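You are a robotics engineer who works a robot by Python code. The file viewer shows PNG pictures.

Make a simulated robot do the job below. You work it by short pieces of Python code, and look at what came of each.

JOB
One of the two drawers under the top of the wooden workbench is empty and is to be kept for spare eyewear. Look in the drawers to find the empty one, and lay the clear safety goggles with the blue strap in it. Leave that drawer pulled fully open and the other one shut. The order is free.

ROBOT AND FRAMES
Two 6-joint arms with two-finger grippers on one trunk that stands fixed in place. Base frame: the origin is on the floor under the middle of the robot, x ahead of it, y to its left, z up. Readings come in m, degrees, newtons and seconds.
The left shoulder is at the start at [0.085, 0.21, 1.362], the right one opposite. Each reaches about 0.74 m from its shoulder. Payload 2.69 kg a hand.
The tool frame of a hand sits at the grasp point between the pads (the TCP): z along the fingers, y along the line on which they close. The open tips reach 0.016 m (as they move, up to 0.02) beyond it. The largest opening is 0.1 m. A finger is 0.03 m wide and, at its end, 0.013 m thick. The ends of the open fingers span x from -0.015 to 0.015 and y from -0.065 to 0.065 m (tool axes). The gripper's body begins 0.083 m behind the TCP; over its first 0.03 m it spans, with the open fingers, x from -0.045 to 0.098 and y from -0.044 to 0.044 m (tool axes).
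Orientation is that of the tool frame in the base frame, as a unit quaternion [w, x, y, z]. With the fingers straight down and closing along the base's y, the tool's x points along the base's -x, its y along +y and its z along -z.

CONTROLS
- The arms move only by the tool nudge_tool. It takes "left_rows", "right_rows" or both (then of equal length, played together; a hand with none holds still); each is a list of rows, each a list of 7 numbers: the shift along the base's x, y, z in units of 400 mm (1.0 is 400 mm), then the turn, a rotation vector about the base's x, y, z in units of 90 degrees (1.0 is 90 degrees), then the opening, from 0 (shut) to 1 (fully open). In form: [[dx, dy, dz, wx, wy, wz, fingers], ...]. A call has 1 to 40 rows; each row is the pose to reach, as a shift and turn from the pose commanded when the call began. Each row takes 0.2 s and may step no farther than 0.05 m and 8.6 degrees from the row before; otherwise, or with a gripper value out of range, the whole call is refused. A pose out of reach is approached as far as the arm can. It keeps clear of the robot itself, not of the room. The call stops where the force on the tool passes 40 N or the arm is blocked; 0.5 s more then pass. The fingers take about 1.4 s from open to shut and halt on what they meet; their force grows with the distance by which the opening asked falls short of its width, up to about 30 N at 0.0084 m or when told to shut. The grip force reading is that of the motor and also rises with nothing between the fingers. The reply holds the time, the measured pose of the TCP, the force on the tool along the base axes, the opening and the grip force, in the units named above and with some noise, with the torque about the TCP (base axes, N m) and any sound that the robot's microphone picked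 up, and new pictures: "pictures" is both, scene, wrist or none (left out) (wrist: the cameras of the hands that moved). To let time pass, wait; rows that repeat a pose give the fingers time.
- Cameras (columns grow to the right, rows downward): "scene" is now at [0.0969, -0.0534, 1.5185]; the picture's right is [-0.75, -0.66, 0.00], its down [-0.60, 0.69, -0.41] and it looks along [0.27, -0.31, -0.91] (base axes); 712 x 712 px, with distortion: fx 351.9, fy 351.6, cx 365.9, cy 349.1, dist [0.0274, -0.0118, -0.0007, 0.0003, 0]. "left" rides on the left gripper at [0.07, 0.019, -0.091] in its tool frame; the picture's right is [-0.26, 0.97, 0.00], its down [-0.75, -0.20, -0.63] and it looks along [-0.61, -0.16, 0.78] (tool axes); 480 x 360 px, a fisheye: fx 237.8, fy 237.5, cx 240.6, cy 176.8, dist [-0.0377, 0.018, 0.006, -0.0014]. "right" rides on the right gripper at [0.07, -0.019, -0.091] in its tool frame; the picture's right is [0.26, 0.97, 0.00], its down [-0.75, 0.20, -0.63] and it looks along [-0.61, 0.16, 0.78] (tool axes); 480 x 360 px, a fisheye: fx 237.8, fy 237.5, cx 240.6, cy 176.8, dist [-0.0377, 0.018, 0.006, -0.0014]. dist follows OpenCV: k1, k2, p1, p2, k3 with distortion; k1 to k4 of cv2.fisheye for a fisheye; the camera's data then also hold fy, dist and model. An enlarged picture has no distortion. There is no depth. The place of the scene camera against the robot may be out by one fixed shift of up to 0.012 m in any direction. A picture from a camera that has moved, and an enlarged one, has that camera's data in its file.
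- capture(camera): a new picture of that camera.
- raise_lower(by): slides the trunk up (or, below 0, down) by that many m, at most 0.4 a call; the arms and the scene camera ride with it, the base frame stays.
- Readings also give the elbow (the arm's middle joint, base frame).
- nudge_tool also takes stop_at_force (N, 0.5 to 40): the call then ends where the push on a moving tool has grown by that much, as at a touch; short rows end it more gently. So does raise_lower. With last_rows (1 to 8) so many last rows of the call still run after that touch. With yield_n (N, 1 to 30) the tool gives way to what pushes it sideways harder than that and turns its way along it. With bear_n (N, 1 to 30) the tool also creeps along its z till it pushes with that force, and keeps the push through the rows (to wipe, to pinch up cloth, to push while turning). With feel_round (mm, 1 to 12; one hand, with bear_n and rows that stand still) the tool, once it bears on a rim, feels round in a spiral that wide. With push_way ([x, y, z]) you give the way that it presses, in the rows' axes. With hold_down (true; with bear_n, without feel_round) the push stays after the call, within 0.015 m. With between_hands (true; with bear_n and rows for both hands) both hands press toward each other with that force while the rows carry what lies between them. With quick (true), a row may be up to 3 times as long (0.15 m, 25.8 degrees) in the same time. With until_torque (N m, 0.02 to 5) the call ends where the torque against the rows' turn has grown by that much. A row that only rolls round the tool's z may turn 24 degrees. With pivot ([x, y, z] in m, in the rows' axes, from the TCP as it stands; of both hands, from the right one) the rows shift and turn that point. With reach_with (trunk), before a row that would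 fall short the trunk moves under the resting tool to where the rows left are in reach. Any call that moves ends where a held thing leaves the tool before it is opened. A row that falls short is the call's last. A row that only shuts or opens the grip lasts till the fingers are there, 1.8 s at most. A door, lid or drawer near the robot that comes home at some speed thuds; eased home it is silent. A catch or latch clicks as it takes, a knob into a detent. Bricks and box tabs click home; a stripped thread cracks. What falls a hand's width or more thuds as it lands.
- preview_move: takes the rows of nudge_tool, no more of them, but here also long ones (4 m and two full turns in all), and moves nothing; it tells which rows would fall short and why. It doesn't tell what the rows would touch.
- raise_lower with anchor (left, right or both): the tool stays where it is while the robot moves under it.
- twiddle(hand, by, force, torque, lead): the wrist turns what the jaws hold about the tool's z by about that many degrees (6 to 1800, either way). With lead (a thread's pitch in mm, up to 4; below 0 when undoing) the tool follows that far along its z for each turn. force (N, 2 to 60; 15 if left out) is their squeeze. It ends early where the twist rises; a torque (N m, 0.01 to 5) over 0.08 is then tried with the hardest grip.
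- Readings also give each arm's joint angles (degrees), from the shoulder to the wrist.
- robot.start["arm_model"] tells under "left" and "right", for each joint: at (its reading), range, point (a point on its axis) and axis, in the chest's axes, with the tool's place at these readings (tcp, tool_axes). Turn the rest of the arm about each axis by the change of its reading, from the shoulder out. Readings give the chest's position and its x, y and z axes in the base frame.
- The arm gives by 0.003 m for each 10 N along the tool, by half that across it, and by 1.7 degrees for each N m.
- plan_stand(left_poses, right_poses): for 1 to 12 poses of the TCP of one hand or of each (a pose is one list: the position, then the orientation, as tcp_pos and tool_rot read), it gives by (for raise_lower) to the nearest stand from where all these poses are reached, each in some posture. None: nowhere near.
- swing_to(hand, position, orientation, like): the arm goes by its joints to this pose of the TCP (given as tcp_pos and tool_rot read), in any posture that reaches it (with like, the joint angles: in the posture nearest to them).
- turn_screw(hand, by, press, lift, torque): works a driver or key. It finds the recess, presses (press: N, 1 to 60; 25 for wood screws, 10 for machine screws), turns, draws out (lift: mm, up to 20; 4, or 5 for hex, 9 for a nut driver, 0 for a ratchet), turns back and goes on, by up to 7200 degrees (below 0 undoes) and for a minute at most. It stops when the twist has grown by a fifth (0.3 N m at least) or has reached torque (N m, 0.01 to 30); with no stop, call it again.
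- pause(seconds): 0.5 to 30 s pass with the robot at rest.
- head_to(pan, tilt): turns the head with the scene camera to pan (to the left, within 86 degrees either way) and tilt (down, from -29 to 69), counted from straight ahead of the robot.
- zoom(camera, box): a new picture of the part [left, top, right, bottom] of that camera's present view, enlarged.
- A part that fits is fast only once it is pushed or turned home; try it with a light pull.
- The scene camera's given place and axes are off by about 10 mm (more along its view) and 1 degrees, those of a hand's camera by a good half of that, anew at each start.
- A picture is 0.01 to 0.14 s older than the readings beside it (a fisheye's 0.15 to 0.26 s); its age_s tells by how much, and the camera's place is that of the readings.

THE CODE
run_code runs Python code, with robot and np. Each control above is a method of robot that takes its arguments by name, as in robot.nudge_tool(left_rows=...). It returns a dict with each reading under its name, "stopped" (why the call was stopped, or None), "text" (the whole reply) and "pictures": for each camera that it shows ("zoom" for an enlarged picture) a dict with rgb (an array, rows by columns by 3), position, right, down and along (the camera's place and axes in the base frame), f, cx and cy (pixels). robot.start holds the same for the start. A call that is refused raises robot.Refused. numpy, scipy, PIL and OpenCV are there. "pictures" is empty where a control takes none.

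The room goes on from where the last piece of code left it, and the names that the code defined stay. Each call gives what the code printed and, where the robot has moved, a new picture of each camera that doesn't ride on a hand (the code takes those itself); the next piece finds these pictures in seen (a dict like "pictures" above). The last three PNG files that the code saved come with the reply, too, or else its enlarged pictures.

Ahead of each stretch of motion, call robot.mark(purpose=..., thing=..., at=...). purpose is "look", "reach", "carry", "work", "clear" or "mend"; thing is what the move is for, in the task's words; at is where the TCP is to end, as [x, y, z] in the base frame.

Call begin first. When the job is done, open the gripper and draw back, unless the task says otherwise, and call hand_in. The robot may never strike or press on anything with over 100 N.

Request:
begin()

```text
The code runs in /workdir/runs/start0.
time: 0.0
left_tcp_pos: [0.5622, 0.2119, 1.0623]
left_tool_rot: [-0.001, 0.001, 1.0, 0.0]
left_force: [-0.9, 0.8, -0.9]
left_wrist_torque: [-0.02, -0.03, 0.01]
left_gripper_width: 0.1
left_grasp_force: 0.1
left_joint angles: [52.5, 6.4, 0.0, 62.5, 11.3, -112.5, 13.1]
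left_elbow: [0.3269, 0.2038, 1.2034]
right_tcp_pos: [0.3079, -0.446, 1.1149]
right_tool_rot: [0.0, -0.001, 1.0, 0.0]
right_force: [-0.7, -0.8, 0.6]
right_wrist_torque: [0.0, -0.04, 0.0]
right_gripper_width: 0.1001
right_grasp_force: 0.1
right_joint angles: [-23.8, 108.7, 0.0, 127.1, 91.4, -60.0, 33.4]
right_elbow: [0.0911, -0.4891, 1.437]
trunk travel left (down, up): [-0.913, 0.027]
chest position: [0.0008, -0.0002, 1.355]
chest axes: [[1.0, 0.0004, -0.0001], [-0.0004, 1.0, 0.0001], [0.0001, -0.0001, 1.0]]
head pan, tilt: [-48.7, 65.8]
at 0 s; pictures: scene
```

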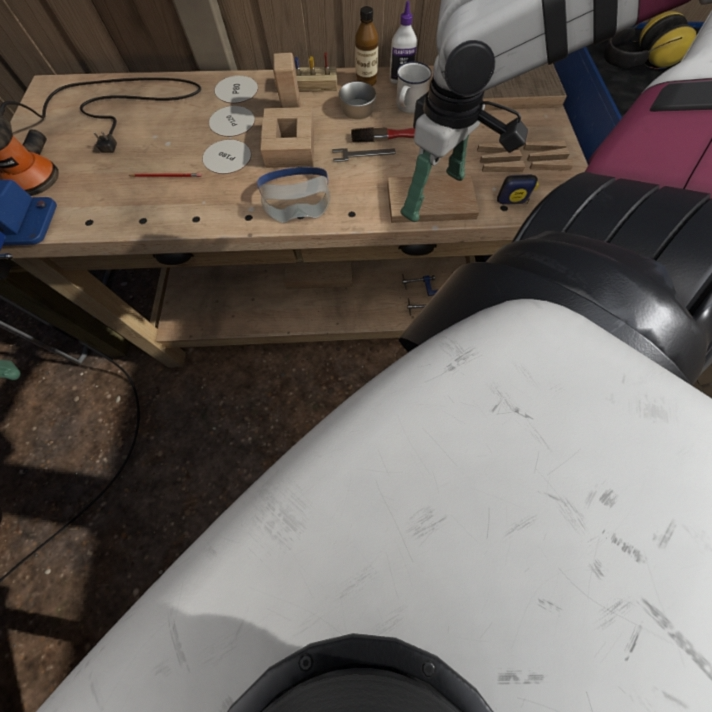

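```python
print(robot.start.keys())
print(robot.start['arm_model'])
p=robot.start['pictures']['scene']
print({k:v for k,v in p.items() if k!='rgb'})
from PIL import Image
z=robot.zoom(camera='scene',box=[100,130,340,370])
print({k:v for k,v in z['pictures']['zoom'].items() if k!='rgb'}, z['pictures']['zoom']['rgb'].shape)
z1=z['pictures']['zoom']
z2=robot.zoom(camera='scene',box=[300,130,540,370])['pictures']['zoom']
z3=robot.zoom(camera='scene',box=[235,135,355,255])['pictures']['zoom']
```

```text
dict_keys(['stopped', 'text', 'time', 'left_tcp_pos', 'left_tool_rot', 'left_force', 'left_wrist_torque', 'left_gripper_width', 'left_grasp_force', 'left_joint angles', 'left_elbow', 'right_tcp_pos', 'right_tool_rot', 'right_force', 'right_wrist_torque', 'right_gripper_width', 'right_grasp_force', 'right_joint angles', 'right_elbow', 'trunk travel left (down, up)', 'chest position', 'chest axes', 'head pan, tilt', 'pictures', 'arm_model'])
{'left': {'at': [52.51, 6.39, 0.0, 62.52, 11.32, -112.53, 13.11], 'range': [[-66.0, 170.0], [-23.0, 147.0], [0.0, 0.0], [2.0, 144.0], [-164.0, 164.0], [-115.0, 115.0], [-172.0, 172.0]], 'point': [[0.0698, 0.1482, 0.0], [0.0849, 0.2102, 0.0071], [0.1521, 0.21, -0.0469], [0.3258, 0.2031, -0.1522], [0.4049, 0.1902, -0.1482], [0.5617, 0.2122, -0.0868], [0.5618, 0.2122, -0.1418]], 'axis': [[0.0, -0.9554, -0.2954], [0.6085, -0.2344, 0.7582], [0.0, 0.0, 0.0], [-0.1487, -0.9721, -0.1812], [-0.8996, 0.2091, -0.3835], [-0.2265, -0.974, 0.0002], [-0.0003, 0.0002, 1.0]], 'slides': [False, False, False, False, False, False, False], 'tcp': [0.5618, 0.2122, -0.2918], 'tool_axes': [[-1.0, -0.0003, -0.0003], [-0.0003, 1.0, -0.0002], [0.0003, -0.0002, -1.0]]}, 'right': {'at': [-23.79, 108.69, 0.0, 127.1, 91.42, -60.04, 33.35], 'range': [[-66.0, 170.0], [-23.0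, 147.0], [0.0, 0.0], [2.0, 144.0], [-164.0, 164.0], [-115.0, 115.0], [-172.0, 172.0]], 'point': [[0.0698, -0.1478, 0.0001], [0.0621, -0.2116, 0.0016], [0.0631, -0.2934, 0.0291], [0.0904, -0.4875, 0.0827], [0.1603, -0.4744, 0.0456], [0.3074, -0.4456, -0.0343], [0.3074, -0.4457, -0.0893]], 'axis': [[0.0, -0.9553, 0.2956], [-0.9151, 0.1192, 0.3852], [0.0, 0.0, 0.0], [0.4031, 0.2955, 0.8661], [0.7235, 0.4767, -0.4993], [0.5503, -0.835, 0.0002], [0.0002, -0.0001, -1.0]], 'slides': [False, False, False, False, False, False, False], 'tcp': [0.3074, -0.4457, -0.2393], 'tool_axes': [[-1.0, -0.0006, -0.0002], [-0.0006, 1.0, -0.0001], [0.0002, -0.0001, -1.0]]}}
{'position': array([ 0.0969, -0.0534,  1.5185]), 'right': array([-0.7515, -0.6598,  0.    ]), 'down': array([-0.6019,  0.6855, -0.4096]), 'along': array([ 0.2702, -0.3078, -0.9123]), 'f': 351.9, 'cx': 365.9, 'cy': 349.1, 'fy': 351.6, 'dist': array([ 0.0274, -0.0118, -0.0007,  0.0003,  0.    ]), 'model': 'radial', 'age_s': 0.013}
{'position': array([ 0.0969, -0.0534,  1.5185]), 'right': array([-0.7515, -0.6598,  0.    ]), 'down': array([-0.6019,  0.6855, -0.4096]), 'along': array([ 0.2702, -0.3078, -0.9123]), 'f': 1052.5, 'cx': 787.8, 'cy': 649.3, 'age_s': 0.013} (712, 712, 3)
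at 0 s; pictures: 002_zoom.png, 003_zoom.png, 004_zoom.png
```

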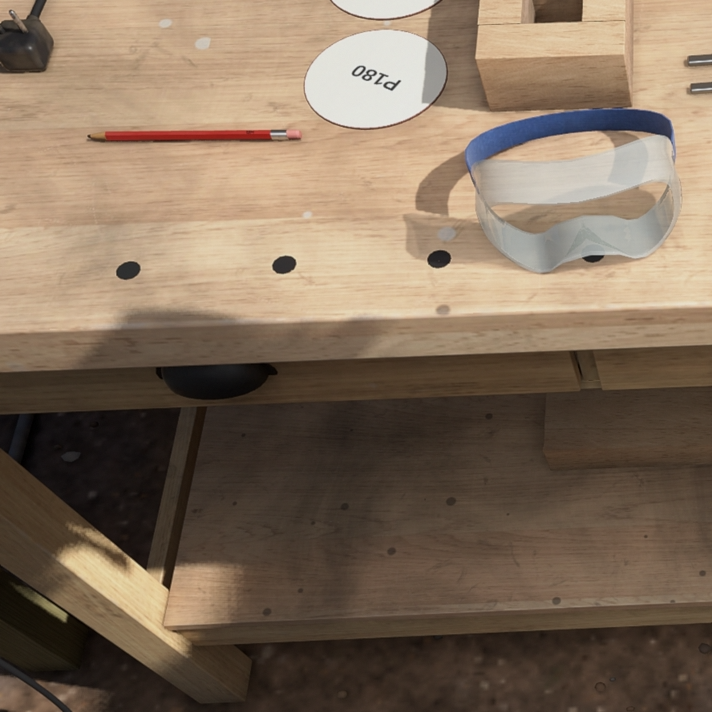

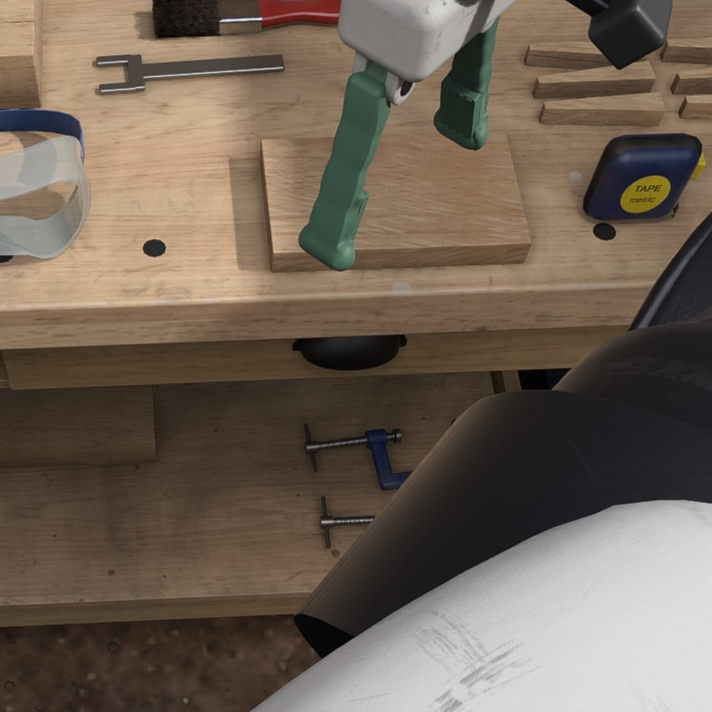

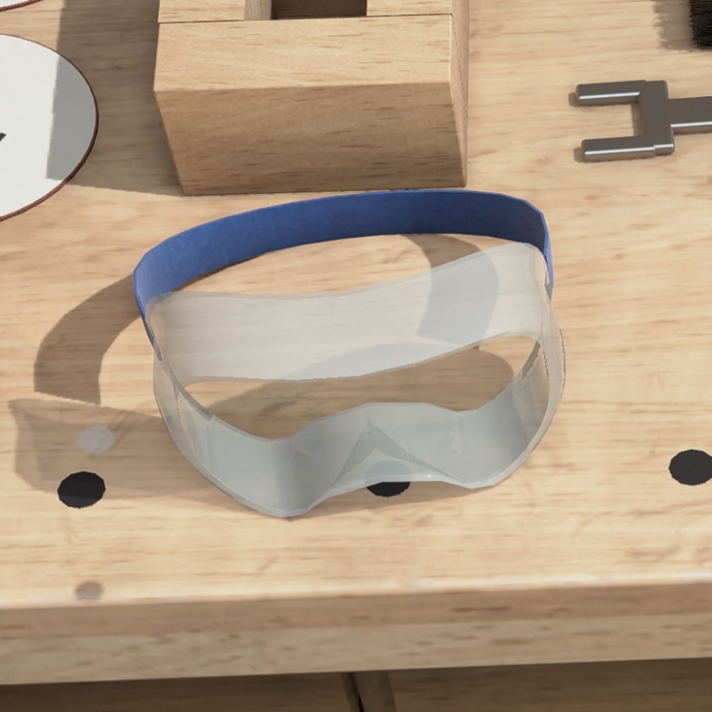

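```python
def save(p,name,scale=1):
    im=Image.fromarray(p['rgb'])
    if scale!=1: im=im.resize((int(im.width*scale),int(im.height*scale)),Image.LANCZOS)
    im.save(name)
r0=robot.capture(camera='right')['pictures']['right']
l0=robot.capture(camera='left')['pictures']['left']
z4=robot.zoom(camera='scene',box=[380,215,460,295])['pictures']['zoom']
save(r0,'r0.png',2);save(l0,'l0.png',2);save(z4,'z4.png')
for p in (r0,l0): print({k:v for k,v in p.items() if k!='rgb'})
```

```text
{'position': array([ 0.2384, -0.4656,  1.2067]), 'right': array([-2.572e-01,  9.663e-01,  9.000e-04]), 'down': array([0.7503, 0.1991, 0.6304]), 'along': array([ 0.609 ,  0.1628, -0.7763]), 'f': 237.8, 'cx': 240.6, 'cy': 176.8, 'fy': 237.5, 'dist': array([-0.0377,  0.018 ,  0.006 , -0.0014]), 'model': 'fisheye', 'age_s': 0.228}
{'position': array([0.4918, 0.2311, 1.1555]), 'right': array([2.589e-01, 9.660e-01, 3.000e-04]), 'down': array([ 0.7497, -0.2011,  0.6304]), 'along': array([ 0.609 , -0.1629, -0.7762]), 'f': 237.8, 'cx': 240.6, 'cy': 176.8, 'fy': 237.5, 'dist': array([-0.0377,  0.018 ,  0.006 , -0.0014]), 'model': 'fisheye', 'age_s': 0.172}
at 0 s; pictures: r0.png, l0.png, z4.png
```

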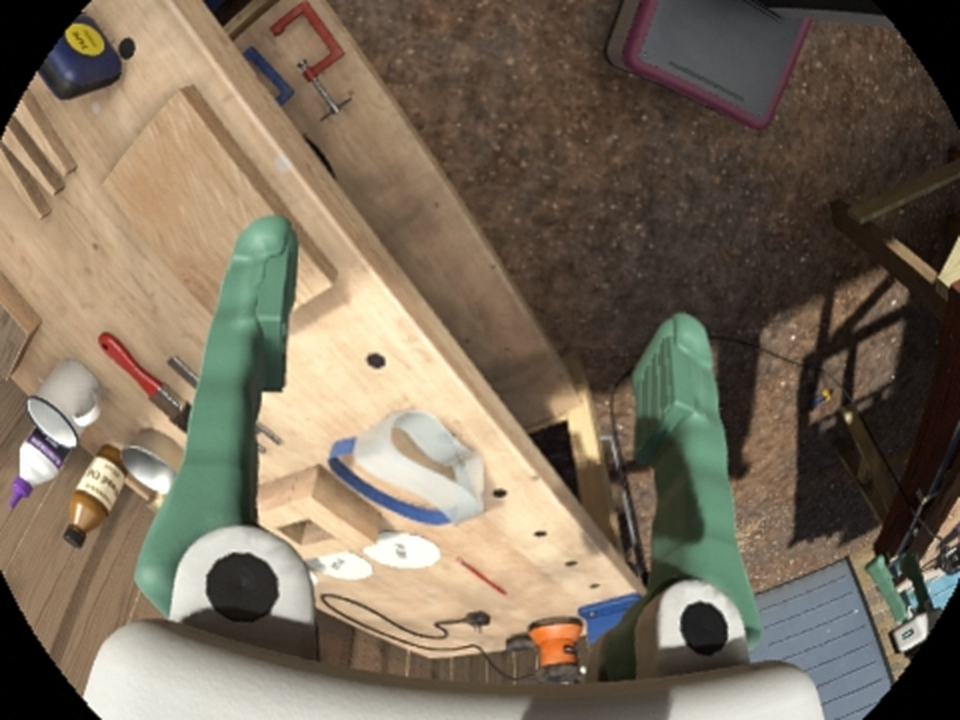

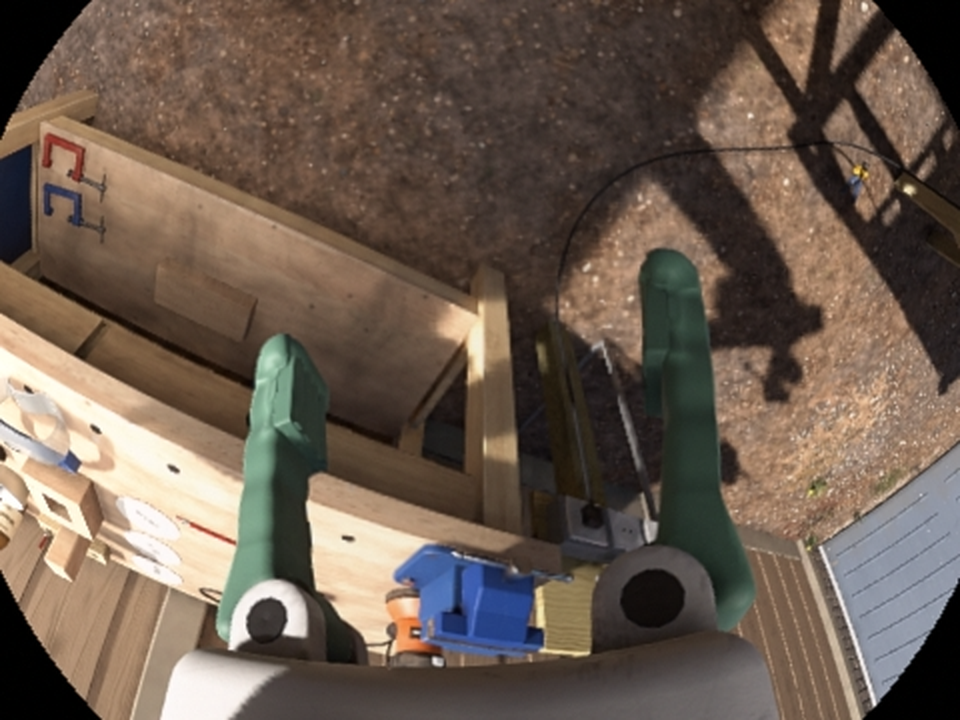

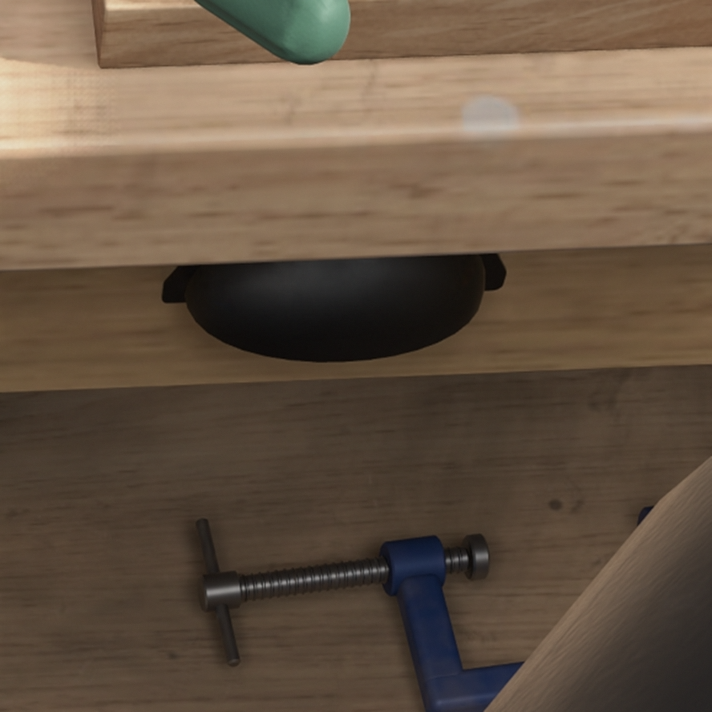

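```python
import cv2
from scipy.spatial.transform import Rotation as Rot
np.set_printoptions(precision=4,suppress=True,linewidth=160)
def ray(p,u,v):
    fx=p['f'];fy=p.get('fy',fx)
    K=np.array([[fx,0,p['cx']],[0,fy,p['cy']],[0,0,1.]])
    pt=np.array([[[u,v]]],float)
    m=p.get('model')
    if m=='fisheye':
        x=(u-p['cx'])/fx;y=(v-p['cy'])/fy;td=np.hypot(x,y);k=p['dist'];t=td
        for i in range(30):
            t=td/(1+k[0]*t**2+k[1]*t**4+k[2]*t**6+k[3]*t**8)
        d=np.array([np.sin(t)*x/max(td,1e-9),np.sin(t)*y/max(td,1e-9),np.cos(t)])
    elif m=='radial':
        x,y=cv2.undistortPoints(pt,K,np.array(p['dist'],float))[0,0]; d=np.array([x,y,1.])
    else:
        d=np.array([(u-p['cx'])/fx,(v-p['cy'])/fy,1.])
    w=d[0]*np.array(p['right'])+d[1]*np.array(p['down'])+d[2]*np.array(p['along'])
    return np.array(p['position'],float),w/np.linalg.norm(w)
def proj(p,P):
    P=np.array(P,float)-p['position']
    c=np.array([P@p['right'],P@p['down'],P@p['along']])
    fx=p['f'];fy=p.get('fy',fx);m=p.get('model')
    if m=='fisheye':
        r=np.hypot(c[0],c[1]);t=np.arctan2(r,c[2]);k=p['dist']
        td=t*(1+k[0]*t**2+k[1]*t**4+k[2]*t**6+k[3]*t**8)
        return np.array([p['cx']+fx*td*c[0]/r,p['cy']+fy*td*c[1]/r])
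    x,y=c[0]/c[2],c[1]/c[2]
    if m=='radial':
        k1,k2,p1,p2,k3=p['dist'];r2=x*x+y*y;s=1+k1*r2+k2*r2**2+k3*r2**3
        x,y=x*s+2*p1*x*y+p2*(r2+2*x*x),y*s+p1*(r2+2*y*y)+2*p2*x*y
    return np.array([p['cx']+fx*x,p['cy']+fy*y])
def tri(*rs):
    A=np.zeros((3,3));b=np.zeros(3)
    for o,d in rs:
        M=np.eye(3)-np.outer(d,d);A+=M;b+=M@o
    P=np.linalg.solve(A,b)
    return P,[round(float(np.linalg.norm(np.cross(P-o,d))),4) for o,d in rs]
def onz(p,u,v,z):
    o,d=ray(p,u,v);return o+d*(z-o[2])/d[2]
s0=robot.start['pictures']['scene']
def h(u,v): return ((u+.5)/2-.5,(v+.5)/2-.5)
print(tri(ray(s0,352,214),ray(r0,*h(376,360))))
print(tri(ray(s0,503,208),ray(r0,*h(127,47))))
print(tri(ray(s0,249,217.5),ray(r0,*h(499,493)),ray(l0,*h(95,429))))
print(tri(ray(s0,196,219),ray(r0,*h(540,533)),ray(l0,*h(173,468))))
print(tri(ray(s0,89,222),ray(r0,*h(594,586)),ray(l0,*h(348,538))))
```

```text
(array([ 0.5162, -0.4889,  0.905 ]), [0.0093, 0.0093])
(array([ 0.2612, -0.6702,  0.9632]), [0.0026, 0.0026])
(array([ 0.705 , -0.3277,  0.8811]), [0.0151, 0.0086, 0.0079])
(array([ 0.7902, -0.2425,  0.8816]), [0.0161, 0.0088, 0.0088])
(array([ 0.961 , -0.0741,  0.8836]), [0.0167, 0.0083, 0.0103])
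at 0 s; pictures: none, as the robot has not moved
```

```python
A=np.array([np.sqrt(.5),np.sqrt(.5),0]);D=np.array([np.sqrt(.5),-np.sqrt(.5),0]);Z=np.array([0,0,1.])
def tob(P): return np.array([P@A,P@D,P[2]])
for nm,uv in dict(h1=(89,222),h2=(142,221),h3=(196,219),h4=(249,217.5),h6=(352,214),h9=(503,208),e1=(100,244),e2=(480,229),gog=(294,200),bl=(35,76),br=(553,62)).items():
    print(nm,tob(onz(s0,*uv,0.89)))
for z in (0.82,0.80,0.78,0.76):
    print(z,tob(onz(s0,173,264,z)),tob(onz(s0,417,255,z)))
zl1=robot.zoom(camera='left',box=[0,120,160,280])['pictures']['zoom']
zl2=robot.zoom(camera='left',box=[120,150,280,310])['pictures']['zoom']
zr1=robot.zoom(camera='right',box=[150,170,270,290])['pictures']['zoom']
print(zl1['rgb'].shape)
```

```text
h1 [0.6271 0.7485 0.89  ]
h2 [0.5075 0.7449 0.89  ]
h3 [0.385  0.7441 0.89  ]
h4 [0.2631 0.7418 0.89  ]
h6 [0.0225 0.738  0.89  ]
h9 [-0.3347  0.7319  0.89  ]
e1 [0.5872 0.6822 0.89  ]
e2 [-0.2685  0.6726  0.89  ]
gog [0.1593 0.7907 0.89  ]
bl [0.9249 1.327  0.89  ]
br [-0.6108  1.2968  0.89  ]
0.82 [0.4614 0.6745 0.82  ] [-0.1318  0.6649  0.82  ]
0.8 [0.4738 0.6908 0.8   ] [-0.1364  0.6809  0.8   ]
0.78 [0.4861 0.7071 0.78  ] [-0.1411  0.6969  0.78  ]
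0.76 [0.4984 0.7234 0.76  ] [-0.1457  0.7129  0.76  ]
(480, 480, 3)
at 0 s; pictures: 008_zoom.png, 009_zoom.png, 010_zoom.png
```

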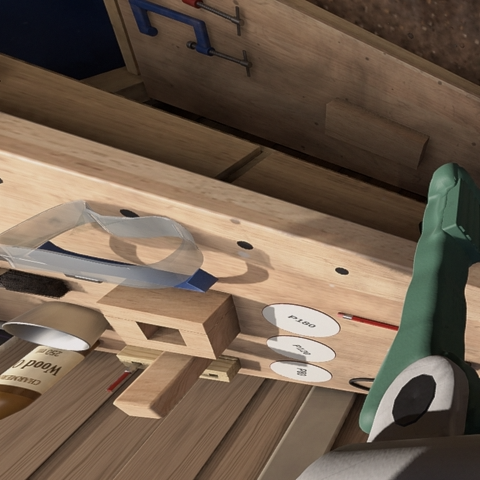

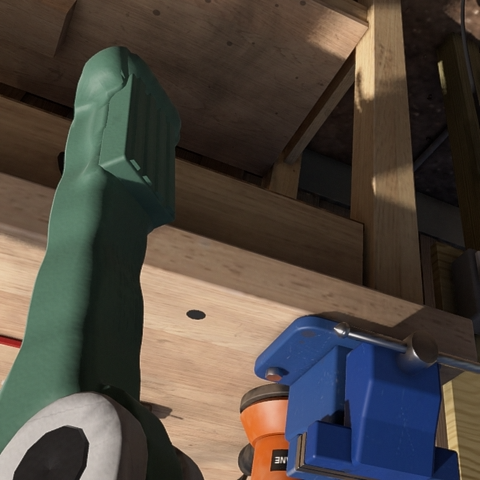

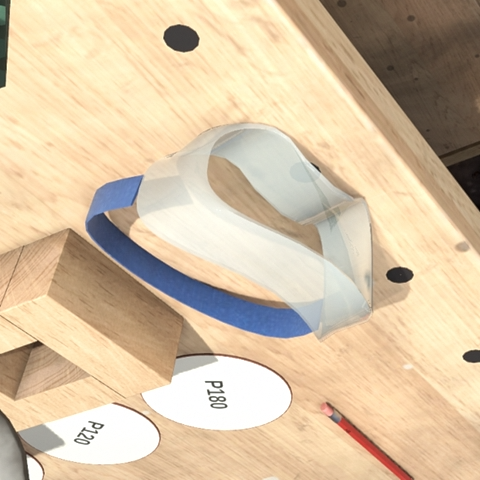

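```python
def zoom_at(cam,p,P=None,uv=None,half=20):
    if uv is None: uv=proj(p,P)
    H,W=p['rgb'].shape[:2]
    u=int(round(min(max(uv[0],half),W-half)));v=int(round(min(max(uv[1],half),H-half)))
    return robot.zoom(camera=cam,box=[u-half,v-half,u+half,v+half])['pictures']['zoom']
def dark_blob(zp,uv,thr=0.5):
    g=cv2.GaussianBlur(zp['rgb'].astype(np.float32)[:,:,0],(0,0),1.5)
    u,v=int(uv[0]),int(uv[1])
    med=np.percentile(g[max(0,v-80):v+80,max(0,u-80):u+80],70)
    m=(g<thr*med).astype(np.uint8)
    n,lab,st,ce=cv2.connectedComponentsWithStats(m)
    best=min([i for i in range(1,n) if st[i,4]>15],key=lambda i:np.hypot(*(ce[i]-uv)))
    return ce[best],st[best,4],np.hypot(*(ce[best]-uv))
OBS=[] # (name,cam,pic,u,v)
def add_hole(name,cam,p,uv,half=40):
    zp=zoom_at(cam,p,uv=uv,half=half)
    o,d=ray(p,*uv);g=proj(zp,o+d)
    c,ar,off=dark_blob(zp,g)
    OBS.append((name,cam,{k:v for k,v in zp.items() if k!='rgb'},c[0],c[1]))
    print(name,cam,c,ar,round(off,1))
for nm,uv in dict(h1=(89,222),h2=(142,221),h3=(196,219),h4=(249,217.5),h6=(352,214),h9=(503,208)).items(): add_hole(nm,'scene',s0,uv,60)
for nm,uv in dict(h1=(594,586),h2=(571,563),h3=(540,533),h4=(499,493),h6=(376,360),h9=(127,47)).items(): add_hole(nm,'right',r0,h(*uv))
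for nm,uv in dict(h1=(348,538),h3=(173,468),h4=(95,429)).items(): add_hole(nm,'left',l0,h(*uv))
za=robot.zoom(camera='right',box=[90,0,250,160])['pictures']['zoom']
zb=robot.zoom(camera='left',box=[0,40,150,190])['pictures']['zoom']
zc=robot.zoom(camera='scene',box=[270,200,450,380])['pictures']['zoom']
save(za,'za.png',2);save(zb,'zb.png',2);save(zc,'zc.png')
```

```text
h1 scene [355.8424 359.0187] 1339 3.1
h2 scene [359.884  354.9776] 1293 5.3
h3 scene [355.3008 357.4164] 1280 2.3
h4 scene [352.8574 352.6049] 1311 2.9
h6 scene [354.2572 355.9644] 1209 2.4
h9 scene [430.9637 246.1636] 28673 131.8
h1 right [212.2353 201.1176] 136 2.9
h2 right [218.2066 210.5785] 242 3.2
h3 right [225.1259 217.9831] 413 4.6
h4 right [240.6999 225.8787] 783 4.9
h6 right [253.2806 241.5941] 1828 4.6
h9 right [166.5453 294.337 ] 15888 119.4
h1 left [269.6457 207.0443] 429 2.7
h3 left [292.8047 208.7879] 297 3.2
h4 left [301.4619 213.5042] 236 2.3
at 0 s; pictures: za.png, zb.png, zc.png
```

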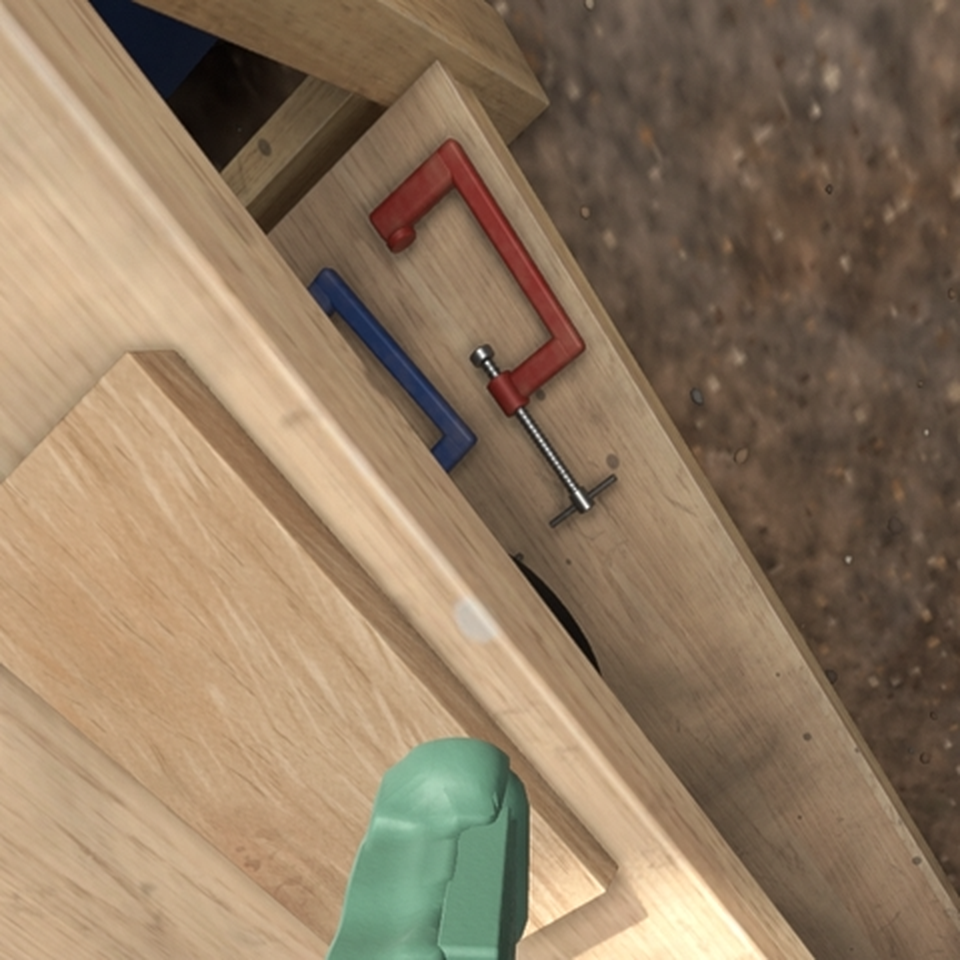

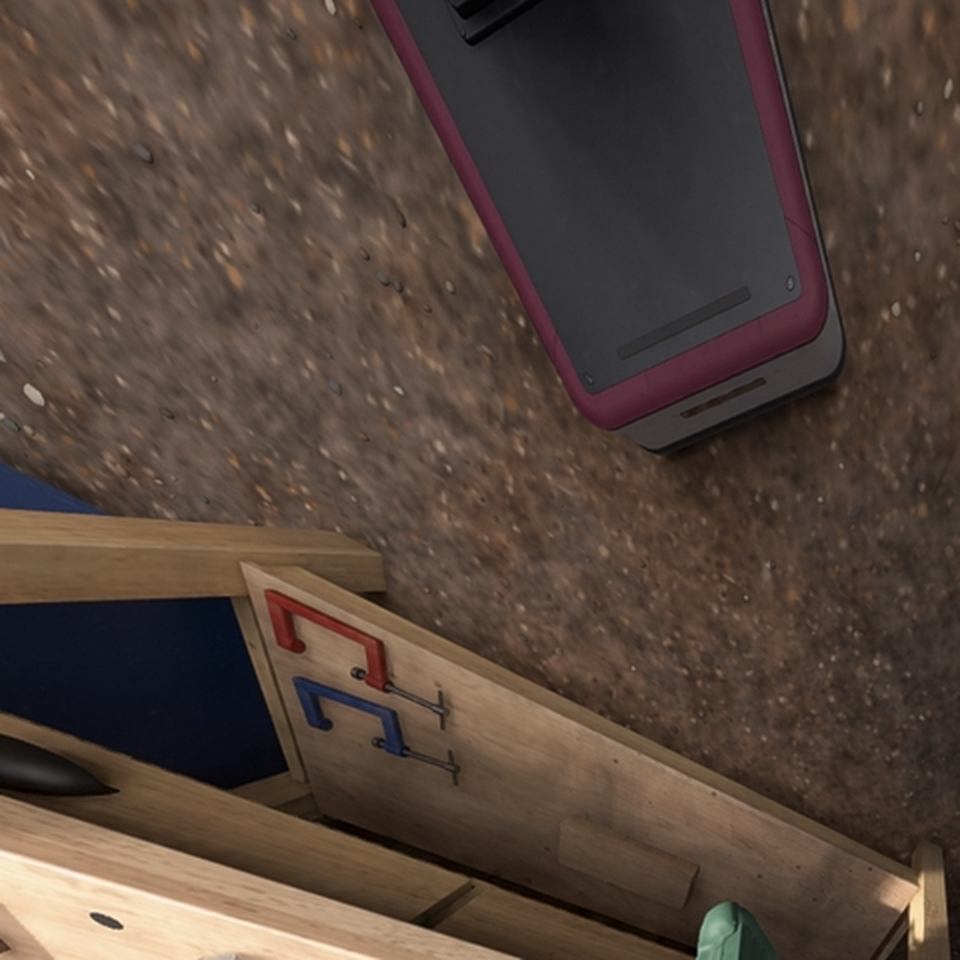

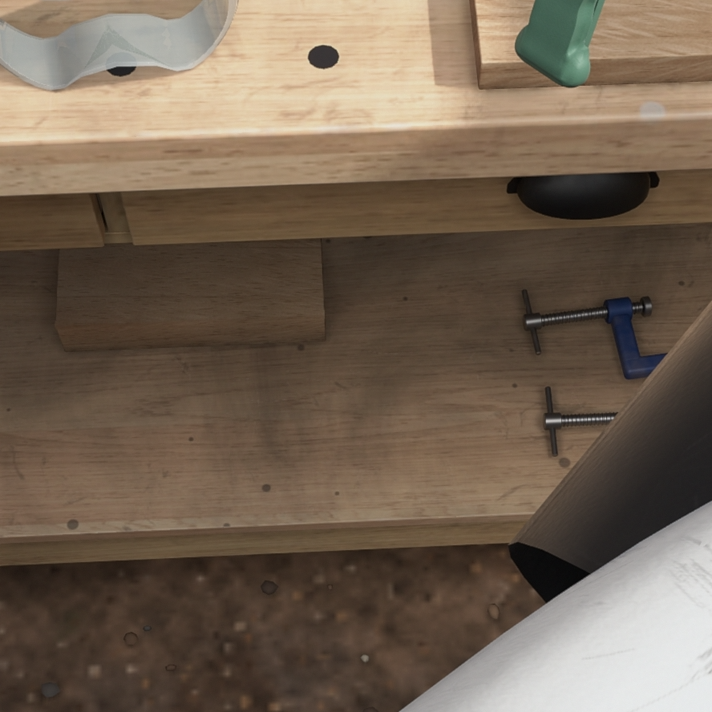

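```python
from scipy.optimize import least_squares
OBS=[o for o in OBS if o[0]!='h9']
def meta(p): return {k:v for k,v in p.items() if k!='rgb'}
def ob(n,cam,p,u,v): OBS.append((n,cam,meta(p),u,v))
ob('h9','scene',z2,604,231);ob('h9','right',r0,*h(127,47))
ob('rT','right',za,*h(582,500));ob('rT','left',zb,*h(441,710));ob('rT','scene',zc,551,420)
ob('bT','left',zb,*h(454,767));ob('bT','scene',zc,531,321)
ob('k1','right',za,*h(612,460));ob('k1','scene',zc,564,462)
ob('k2','right',za,*h(916,860));ob('k2','scene',zc,266,488);ob('k2','left',zb,*h(616,761))
ob('ws','right',za,*h(475,619));ob('ws','scene',zc,652,110)
ob('h6','left',zb,*h(106,920))
ob('earL','left',zb,*h(118,790));ob('earL','scene',z4,163,301)
ob('frLL','left',zb,*h(468,881));ob('frLL','scene',zc,133,245)
ob('brd','right',za,*h(616,870));ob('brd','scene',zc,481,88)
CAMS=['scene','right','left']
def corr(p,x):
    q=dict(p);R=np.array([p['right'],p['down'],p['along']]).T
    R2=R@Rot.from_rotvec(x[3:]).as_matrix()
    q['position']=p['position']+R@x[:3];q['right'],q['down'],q['along']=R2.T
    return q
def BA(verbose=True,sig=0.0015):
    names=sorted({o[0] for o in OBS if sum(k[0]==o[0] for k in OBS)>1})
    obs=[o for o in OBS if o[0] in names]
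    P0=[tri(*[ray(o[2],o[3],o[4]) for o in obs if o[0]==n])[0] for n in names]
    loc=[]
    for n,c,p,u,v in obs:
        R=np.array([p['right'],p['down'],p['along']]).T
        loc.append((names.index(n),CAMS.index(c),np.array(p['position']),R,np.linalg.solve(R,ray(p,u,v)[1])))
    def res(x):
        out=[];P=x[18:].reshape(-1,3)
        dR=[Rot.from_rotvec(x[6*i+3:6*i+6]).as_matrix() for i in range(3)]
        for i,c,o,R,dl in loc:
            o2=o+R@x[6*c:6*c+3];d=R@dR[c]@dl;w=P[i]-o2
            out+=list(np.cross(w/np.linalg.norm(w),d)/sig)
        for i,(sp,sr) in enumerate([(0.008,0.7),(0.004,0.4),(0.004,0.4)]):
            out+=list(x[6*i:6*i+3]/sp)+list(x[6*i+3:6*i+6]/np.radians(sr))
        hs=[i for i,n in enumerate(names) if n[0]=='h' and n[1:].isdigit()]
        out+=list((P[hs,2]-P[hs,2].mean())/0.0005)
        return np.array(out)
    s=least_squares(res,np.r_[np.zeros(18),np.ravel(P0)],loss='soft_l1',f_scale=2)
    global CAL,PTS
    CAL={c:s.x[6*i:6*i+6] for i,c in enumerate(CAMS)};PTS=dict(zip(names,s.x[18:].reshape(-1,3)))
    r=np.linalg.norm(res(s.x)[:3*len(obs)].reshape(-1,3),axis=1)
    if verbose:
        for c in CAMS: print(c,CAL[c][:3],np.degrees(CAL[c][3:]))
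        for n in names: print(n,tob(PTS[n]),[round(float(r[i]),1) for i,o in enumerate(obs) if o[0]==n])
BA()
```

```text
scene [-0.0007  0.0063  0.0024] [-0.8018 -0.0194 -0.3188]
right [-0.0017  0.0014  0.0006] [ 0.3422 -0.1741 -0.1025]
left [-0.     -0.0005 -0.0014] [-0.0588 -0.4963  0.1063]
bT [-0.1824  0.9398  0.2664] [0.0, 0.0]
brd [-0.0636  0.691   0.8815] [0.5, 1.1]
earL [-0.0931  0.7168  0.7532] [0.2, 0.3]
frLL [0.1668 0.7201 0.7143] [0.9, 1.3]
h1 [0.6239 0.7241 0.8799] [1.1, 0.3, 0.4]
h2 [0.5055 0.7238 0.8798] [0.6, 0.5]
h3 [0.3855 0.7228 0.8798] [0.5, 0.4, 0.0]
h4 [0.2658 0.7223 0.8798] [0.4, 0.5, 0.2]
h6 [0.0261 0.7199 0.8798] [0.6, 0.2, 0.3]
h9 [-0.3321  0.7166  0.8798] [0.6, 0.3]
k1 [-0.204   0.7805  0.2422] [0.4, 0.7]
k2 [0.177  0.6634 0.4183] [34.1, 44.4, 1.9]
rT [-0.1926  0.8191  0.2659] [0.6, 0.5, 0.9]
ws [-0.1633  0.6692  0.8784] [0.2, 0.6]
at 0 s; pictures: none, as the robot has not moved
```

```python
OBS=[o for o in OBS if o[0]!='k2']
BA(False)
v=PTS['h1']-PTS['h9'];v[2]=0;A=v/np.linalg.norm(v);D=np.cross(A,Z);print(A,D,np.degrees(np.arctan2(A[1],A[0])))
def fromb(a,d,z): return a*A+d*D+z*Z
def C(p,cam): return corr(p,CAL[cam])
def ond(p,u,v,dd):
    o,d=ray(p,u,v);return o+d*(dd-o@D)/(d@D)
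for n in PTS: print(n,tob(PTS[n]))
c4=C(z4,'scene')
e=tob(onz(c4,340,138,0.879));print('edge',e)
print('edge bottom',tob(ond(c4,340,258,e[1]-0.001)))
for nm,uv in dict(earL=(163,301),earR=(504,288),fb=(340,379)).items(): print(nm,tob(ond(c4,*uv,0.717)))
for nm,uv in dict(front=(337,361),l=(186,295),r=(485,285)).items(): print(nm,tob(onz(c4,*uv,0.753)))
print('front from right cam',tob(onz(C(za,'right'),*h(566,606),0.753)))
print('edge bottom from right cam',tob(ond(C(za,'right'),*h(555,612),e[1]-0.001)))
cb=C(zb,'left')
print('edge from left',tob(onz(cb,*h(100,880),0.879)),tob(ond(cb,*h(100,820),e[1]-0.001)))
print('cup top from left',tob(ond(cb,*h(20,795),0.717)),tob(ond(cb,*h(60,797),0.717)))
c1=C(z1,'scene')
for uv in [(157,378),(277,373)]: print('left pull',tob(ond(c1,*uv,0.717)))
zd=robot.zoom(camera='left',box=[0,95,60,155])['pictures']['zoom']
ze=robot.zoom(camera='left',box=[0,170,80,250])['pictures']['zoom']
zf=robot.zoom(camera='right',box=[160,190,250,280])['pictures']['zoom']
save(zd,'zd.png',2);save(ze,'ze.png',2);save(zf,'zf.png',2)
```

```text
[0.7145 0.6996 0.    ] [ 0.6996 -0.7145  0.    ] 44.39558383362204
bT [-0.1754  0.9507  0.2544]
brd [-0.0564  0.693   0.8811]
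earL [-0.0863  0.7212  0.75  ]
frLL [0.1746 0.7219 0.7108]
h1 [0.6347 0.7215 0.8784]
h2 [0.5147 0.7218 0.8784]
h3 [0.3944 0.7219 0.8783]
h4 [0.2743 0.7223 0.8784]
h6 [0.034  0.722  0.8783]
h9 [-0.3246  0.7215  0.8784]
k1 [-0.1954  0.7852  0.2417]
rT [-0.1841  0.826   0.2588]
ws [-0.1561  0.6716  0.8788]
edge [-0.1162  0.6662  0.879 ]
edge bottom [-0.1224  0.6652  0.8337]
earL [-0.0856  0.717   0.7549]
earR [-0.1887  0.717   0.7548]
fb [-0.1447  0.717   0.7144]
front [-0.1358  0.6938  0.753 ]
l [-0.093   0.7204  0.753 ]
r [-0.1836  0.7198  0.753 ]
front from right cam [-0.1392  0.6942  0.753 ]
edge bottom from right cam [-0.1425  0.6652  0.8341]
edge from left [0.0531 0.6627 0.879 ] [-0.0008  0.6652  0.8265]
cup top from left [-0.1033  0.717   0.7917] [-0.0906  0.717   0.781 ]
left pull [0.5579 0.717  0.7557]
left pull [0.4529 0.717  0.7562]
at 0 s; pictures: zd.png, ze.png, zf.png
```

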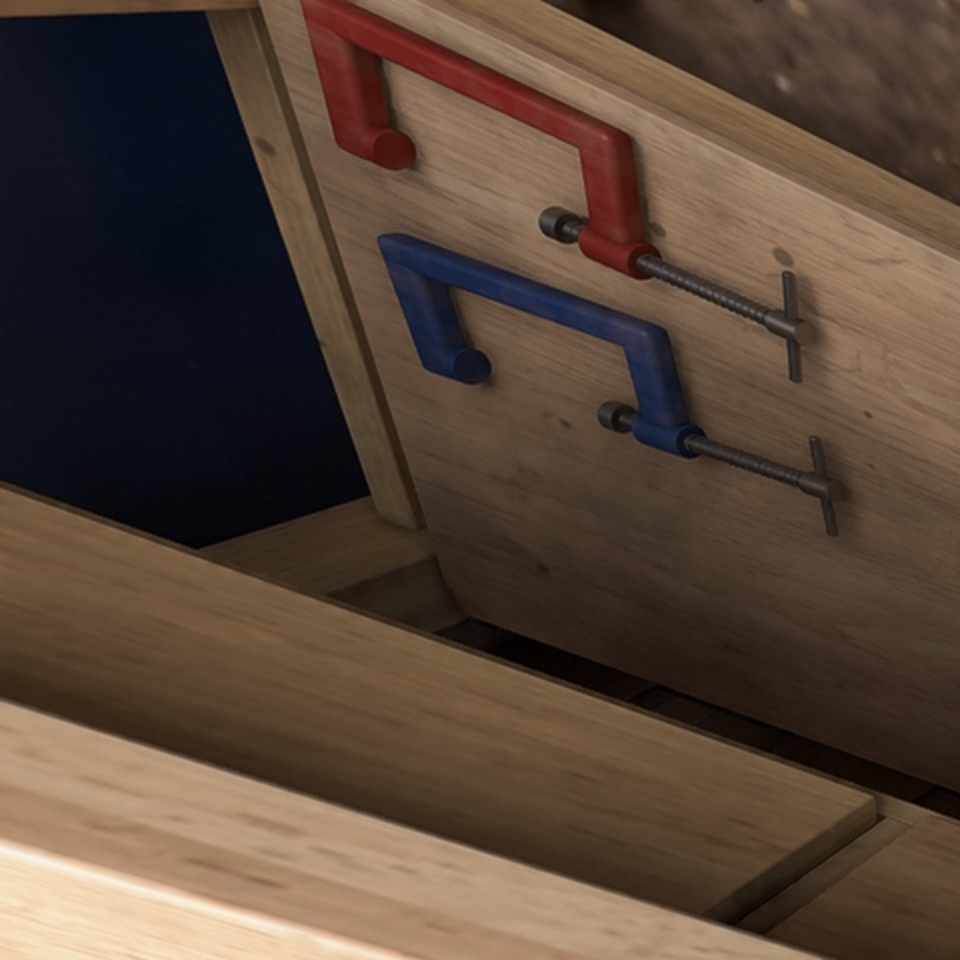

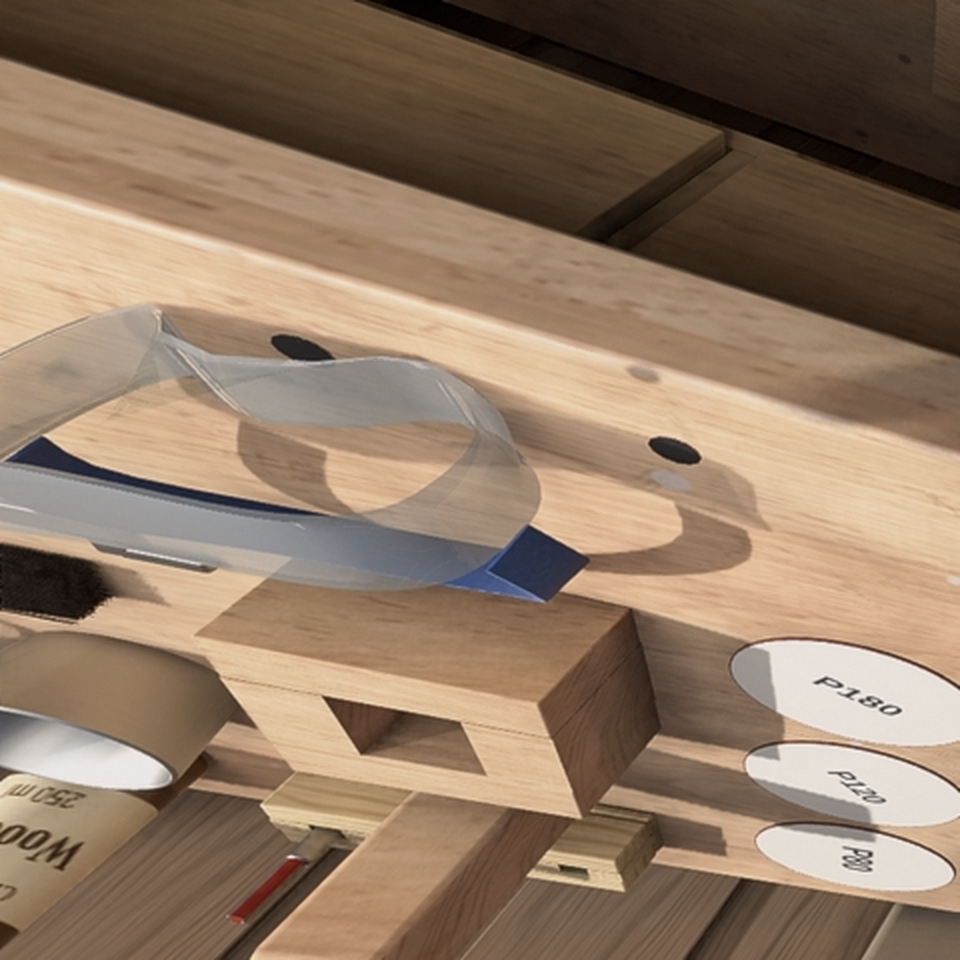

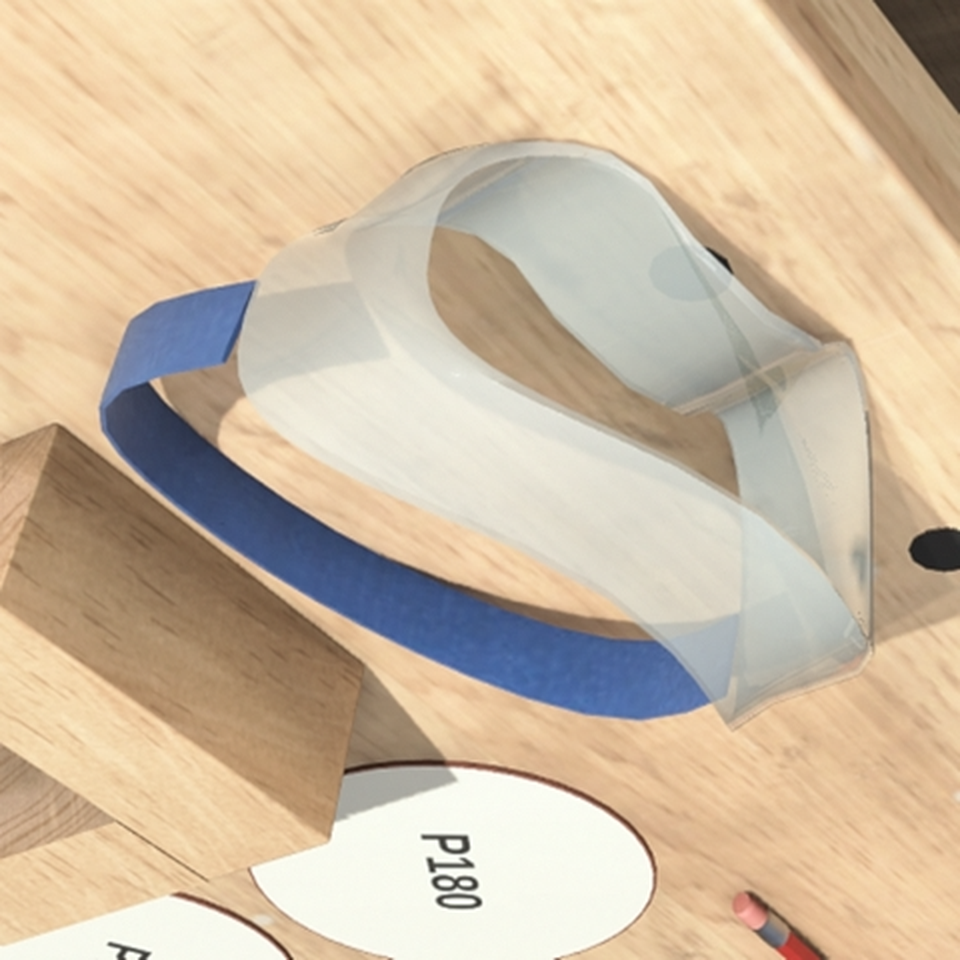

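```python
AM=robot.start['arm_model']['right']
def fk(q,chest_z=1.355,full=False):
    R=np.eye(3);t=np.zeros(3);pts=[]
    for i in range(7):
        ax=np.array(AM['axis'][i]);pt=np.array(AM['point'][i])
        pts.append(R@pt+t)
        if np.linalg.norm(ax)<.5: continue
        Ri=Rot.from_rotvec(ax/np.linalg.norm(ax)*np.radians(q[i]-AM['at'][i])).as_matrix()
        t=t+R@(pt-Ri@pt);R=R@Ri
    c=np.array([0.0008,-0.0002,chest_z])
    P=R@np.array(AM['tcp'])+t+c;T=R@np.array(AM['tool_axes']).T
    return (P,T,np.array(pts)+c) if full else (P,T)
IDX=[0,1,3,4,5,6];LO=np.array([AM['range'][i][0] for i in IDX]);HI=np.array([AM['range'][i][1] for i in IDX])
def q7(x): return np.insert(x,2,0)
def ik(P,T,q0,cz):
    def r(x):
        p,t=fk(q7(x),cz);return np.r_[(p-P),0.2*Rot.from_matrix(t@T.T).as_rotvec()]*1000
    s=least_squares(r,np.clip(np.array(q0,float)[IDX],LO+.01,HI-.01),bounds=(LO,HI),max_nfev=60)
    return q7(s.x),np.linalg.norm(s.fun)
def ikall(P,T,cz,n=25):
    rng=np.random.default_rng(0);out=[]
    for i in range(n):
        q,e=ik(P,T,q7(rng.uniform(LO,HI)),cz)
        if e<0.5 and not any(np.abs(q-o).max()<2 for o in out): out.append(q)
    return out
def frame(zv,xv):
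    zv=zv/np.linalg.norm(zv);xv=xv-zv*(xv@zv);xv/=np.linalg.norm(xv);return np.array([xv,np.cross(zv,xv),zv]).T
def quat(T):
    q=Rot.from_matrix(T).as_quat();return [q[3],q[0],q[1],q[2]]
def mat(q): return Rot.from_quat([q[1],q[2],q[3],q[0]]).as_matrix()
Tp=frame(D,-A)
for cz in (1.155,):
  for dd in (0.70,0.6,0.5,0.4,0.33):
    print(cz,dd)
    for q in ikall(fromb(-0.138,dd,0.769),Tp,cz): print('   ',q.round(0),'elbow',tob(fk(q,cz,True)[2][3]))
for dd in (0.7,0.5,0.4,0.33):
    print(robot.plan_stand(right_poses=[list(fromb(-0.138,0.70,0.769))+quat(Tp),list(fromb(-0.138,dd,0.769))+quat(Tp)])['text'])
```

```text
1.155 0.7
    [  -4.   35.    0.   44. -113.  -41.   76.] elbow [-0.2089  0.3242  0.9184]
    [  -7.   34.    0.   75.  101.   39. -149.] elbow [-0.2183  0.309   0.9155]
1.155 0.6
    [ -21.   27.    0.   67. -108.  -46.   62.] elbow [-0.2463  0.2365  0.9088]
    [ -23.   26.    0.   97.   99.   44. -156.] elbow [-0.2519  0.223   0.9103]
1.155 0.5
    [ -34.   17.    0.   80. -116.  -49.   61.] elbow [-0.2571  0.1509  0.9161]
    [ -37.   11.    0.  108.   83.   41. -154.] elbow [-0.2422  0.1203  0.9145]
1.155 0.4
    [ -46.    6.    0.   86. -131.  -53.   68.] elbow [-0.2474  0.0686  0.9395]
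    [ -48.  -10.    0.  108.   46.   38. -130.] elbow [-0.1831  0.0204  0.9397]
1.155 0.33
    [ -55.   -2.    0.   86. -144.  -58.   76.] elbow [-0.2303  0.0191  0.9634]
    [ -56.  -21.    0.  100.   21.   46. -111.] elbow [-0.1418 -0.0211  0.9669]
by: -0.3
by: -0.3
by: -0.3
by: -0.2
at 0 s; pictures: scene
```

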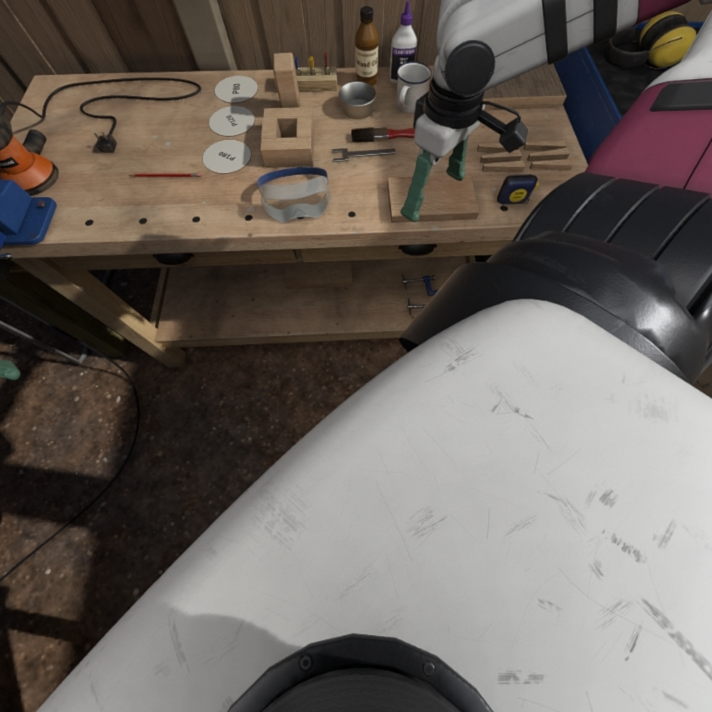

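```python
cf=C(zf,'right');ce=C(ze,'left');c3=C(z3,'scene');cl1=C(zl1,'left')
def T(*a):
    P,e=tri(*a);return tob(P),e
print('strapL bottom',T(ray(cf,*h(738,614)),ray(ce,*h(530,524)),ray(c3,160,357)))
print('strapL top',T(ray(cf,*h(730,700)),ray(ce,*h(487,568)),ray(c3,144,320)))
print('nose back',T(ray(cf,*h(680,411)),ray(ce,*h(245,413)),ray(c3,372,403)))
def curve_match(pa,ca,pb,cb):
    cb=np.array(cb,float);s=np.linspace(0,len(cb)-1,300)
    pts=np.c_[np.interp(s,range(len(cb)),cb[:,0]),np.interp(s,range(len(cb)),cb[:,1])]
    for uv in ca:
        ra=ray(pa,*uv);rs=[tri(ra,ray(pb,*p)) for p in pts];i=int(np.argmin([r[1][0] for r in rs]))
        print('  ',uv,tob(rs[i][0]),rs[i][1][0],i)
print('top back edge');curve_match(c3,[(200,293),(270,296),(350,290),(430,269),(490,249)],cf,[h(*p) for p in [(735,728),(690,665),(630,612),(540,555),(440,502),(340,460),(270,418),(240,375)]])
print('top front edge');curve_match(c3,[(210,378),(280,379),(360,373),(440,353),(500,337)],cf,[h(*p) for p in [(866,636),(820,565),(740,505),(640,450),(540,398),(470,345),(430,290)]])
print('strap top');curve_match(c3,[(170,240),(250,210),(340,194),(430,189),(510,195)],cf,[h(*p) for p in [(720,703),(640,718),(540,706),(440,670),(330,612),(220,540),(140,470),(105,430)]])
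print('bottom front',tob(onz(c3,290,516,0.879)),tob(onz(c3,490,487,0.879)),'bottom back',tob(onz(c3,275,440,0.879)),tob(onz(c3,465,410,0.879)))
print('block',tob(onz(c3,183,194,0.879)),tob(onz(c3,466,186,0.879)))
zg=robot.zoom(camera='left',box=[0,150,120,270])['pictures']['zoom'];save(zg,'zg.png',2)
```

```text
strapL bottom (array([0.2393, 0.7614, 0.9043]), [0.0008, 0.0003, 0.001])
strapL top (array([0.2406, 0.7621, 0.9241]), [0.0011, 0.0001, 0.001])
nose back (array([0.1585, 0.7278, 0.9077]), [0.0031, 0.0036, 0.004])
top back edge
   (200, 293) [0.2111 0.7427 0.9513] 0.0 4
   (270, 296) [0.1842 0.7343 0.9562] 0.0 38
   (350, 290) [0.1533 0.7253 0.9656] 0.0 74
   (430, 269) [0.1187 0.6898 1.004 ] 0.0 39
   (490, 249) [0.0955 0.668  1.0297] 0.0 10
top front edge
   (210, 378) [0.207  0.7075 0.9444] 0.0005 0
   (280, 379) [0.1798 0.6979 0.9525] 0.0 29
   (360, 373) [0.1502 0.6931 0.9585] 0.0 73
   (440, 353) [0.1178 0.6722 0.9853] 0.0 71
   (500, 337) [0.095  0.6554 1.0065] 0.0 62
strap top
   (170, 240) [0.2364 0.8146 0.9138] 0.0 85
   (250, 210) [0.2093 0.8452 0.901 ] 0.0 151
   (340, 194) [0.1742 0.8585 0.8957] 0.0004 201
   (430, 189) [0.126  0.7771 0.9634] 0.0 165
   (510, 195) [0.0904 0.7059 1.0181] 0.0 101
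bottom front [0.1919 0.7043 0.879 ] [0.1141 0.7153 0.879 ] bottom back [0.1995 0.7437 0.879 ] [0.1242 0.7559 0.879 ]
block [0.2444 0.8828 0.879 ] [0.1249 0.882  0.879 ]
at 0 s; pictures: zg.png
```

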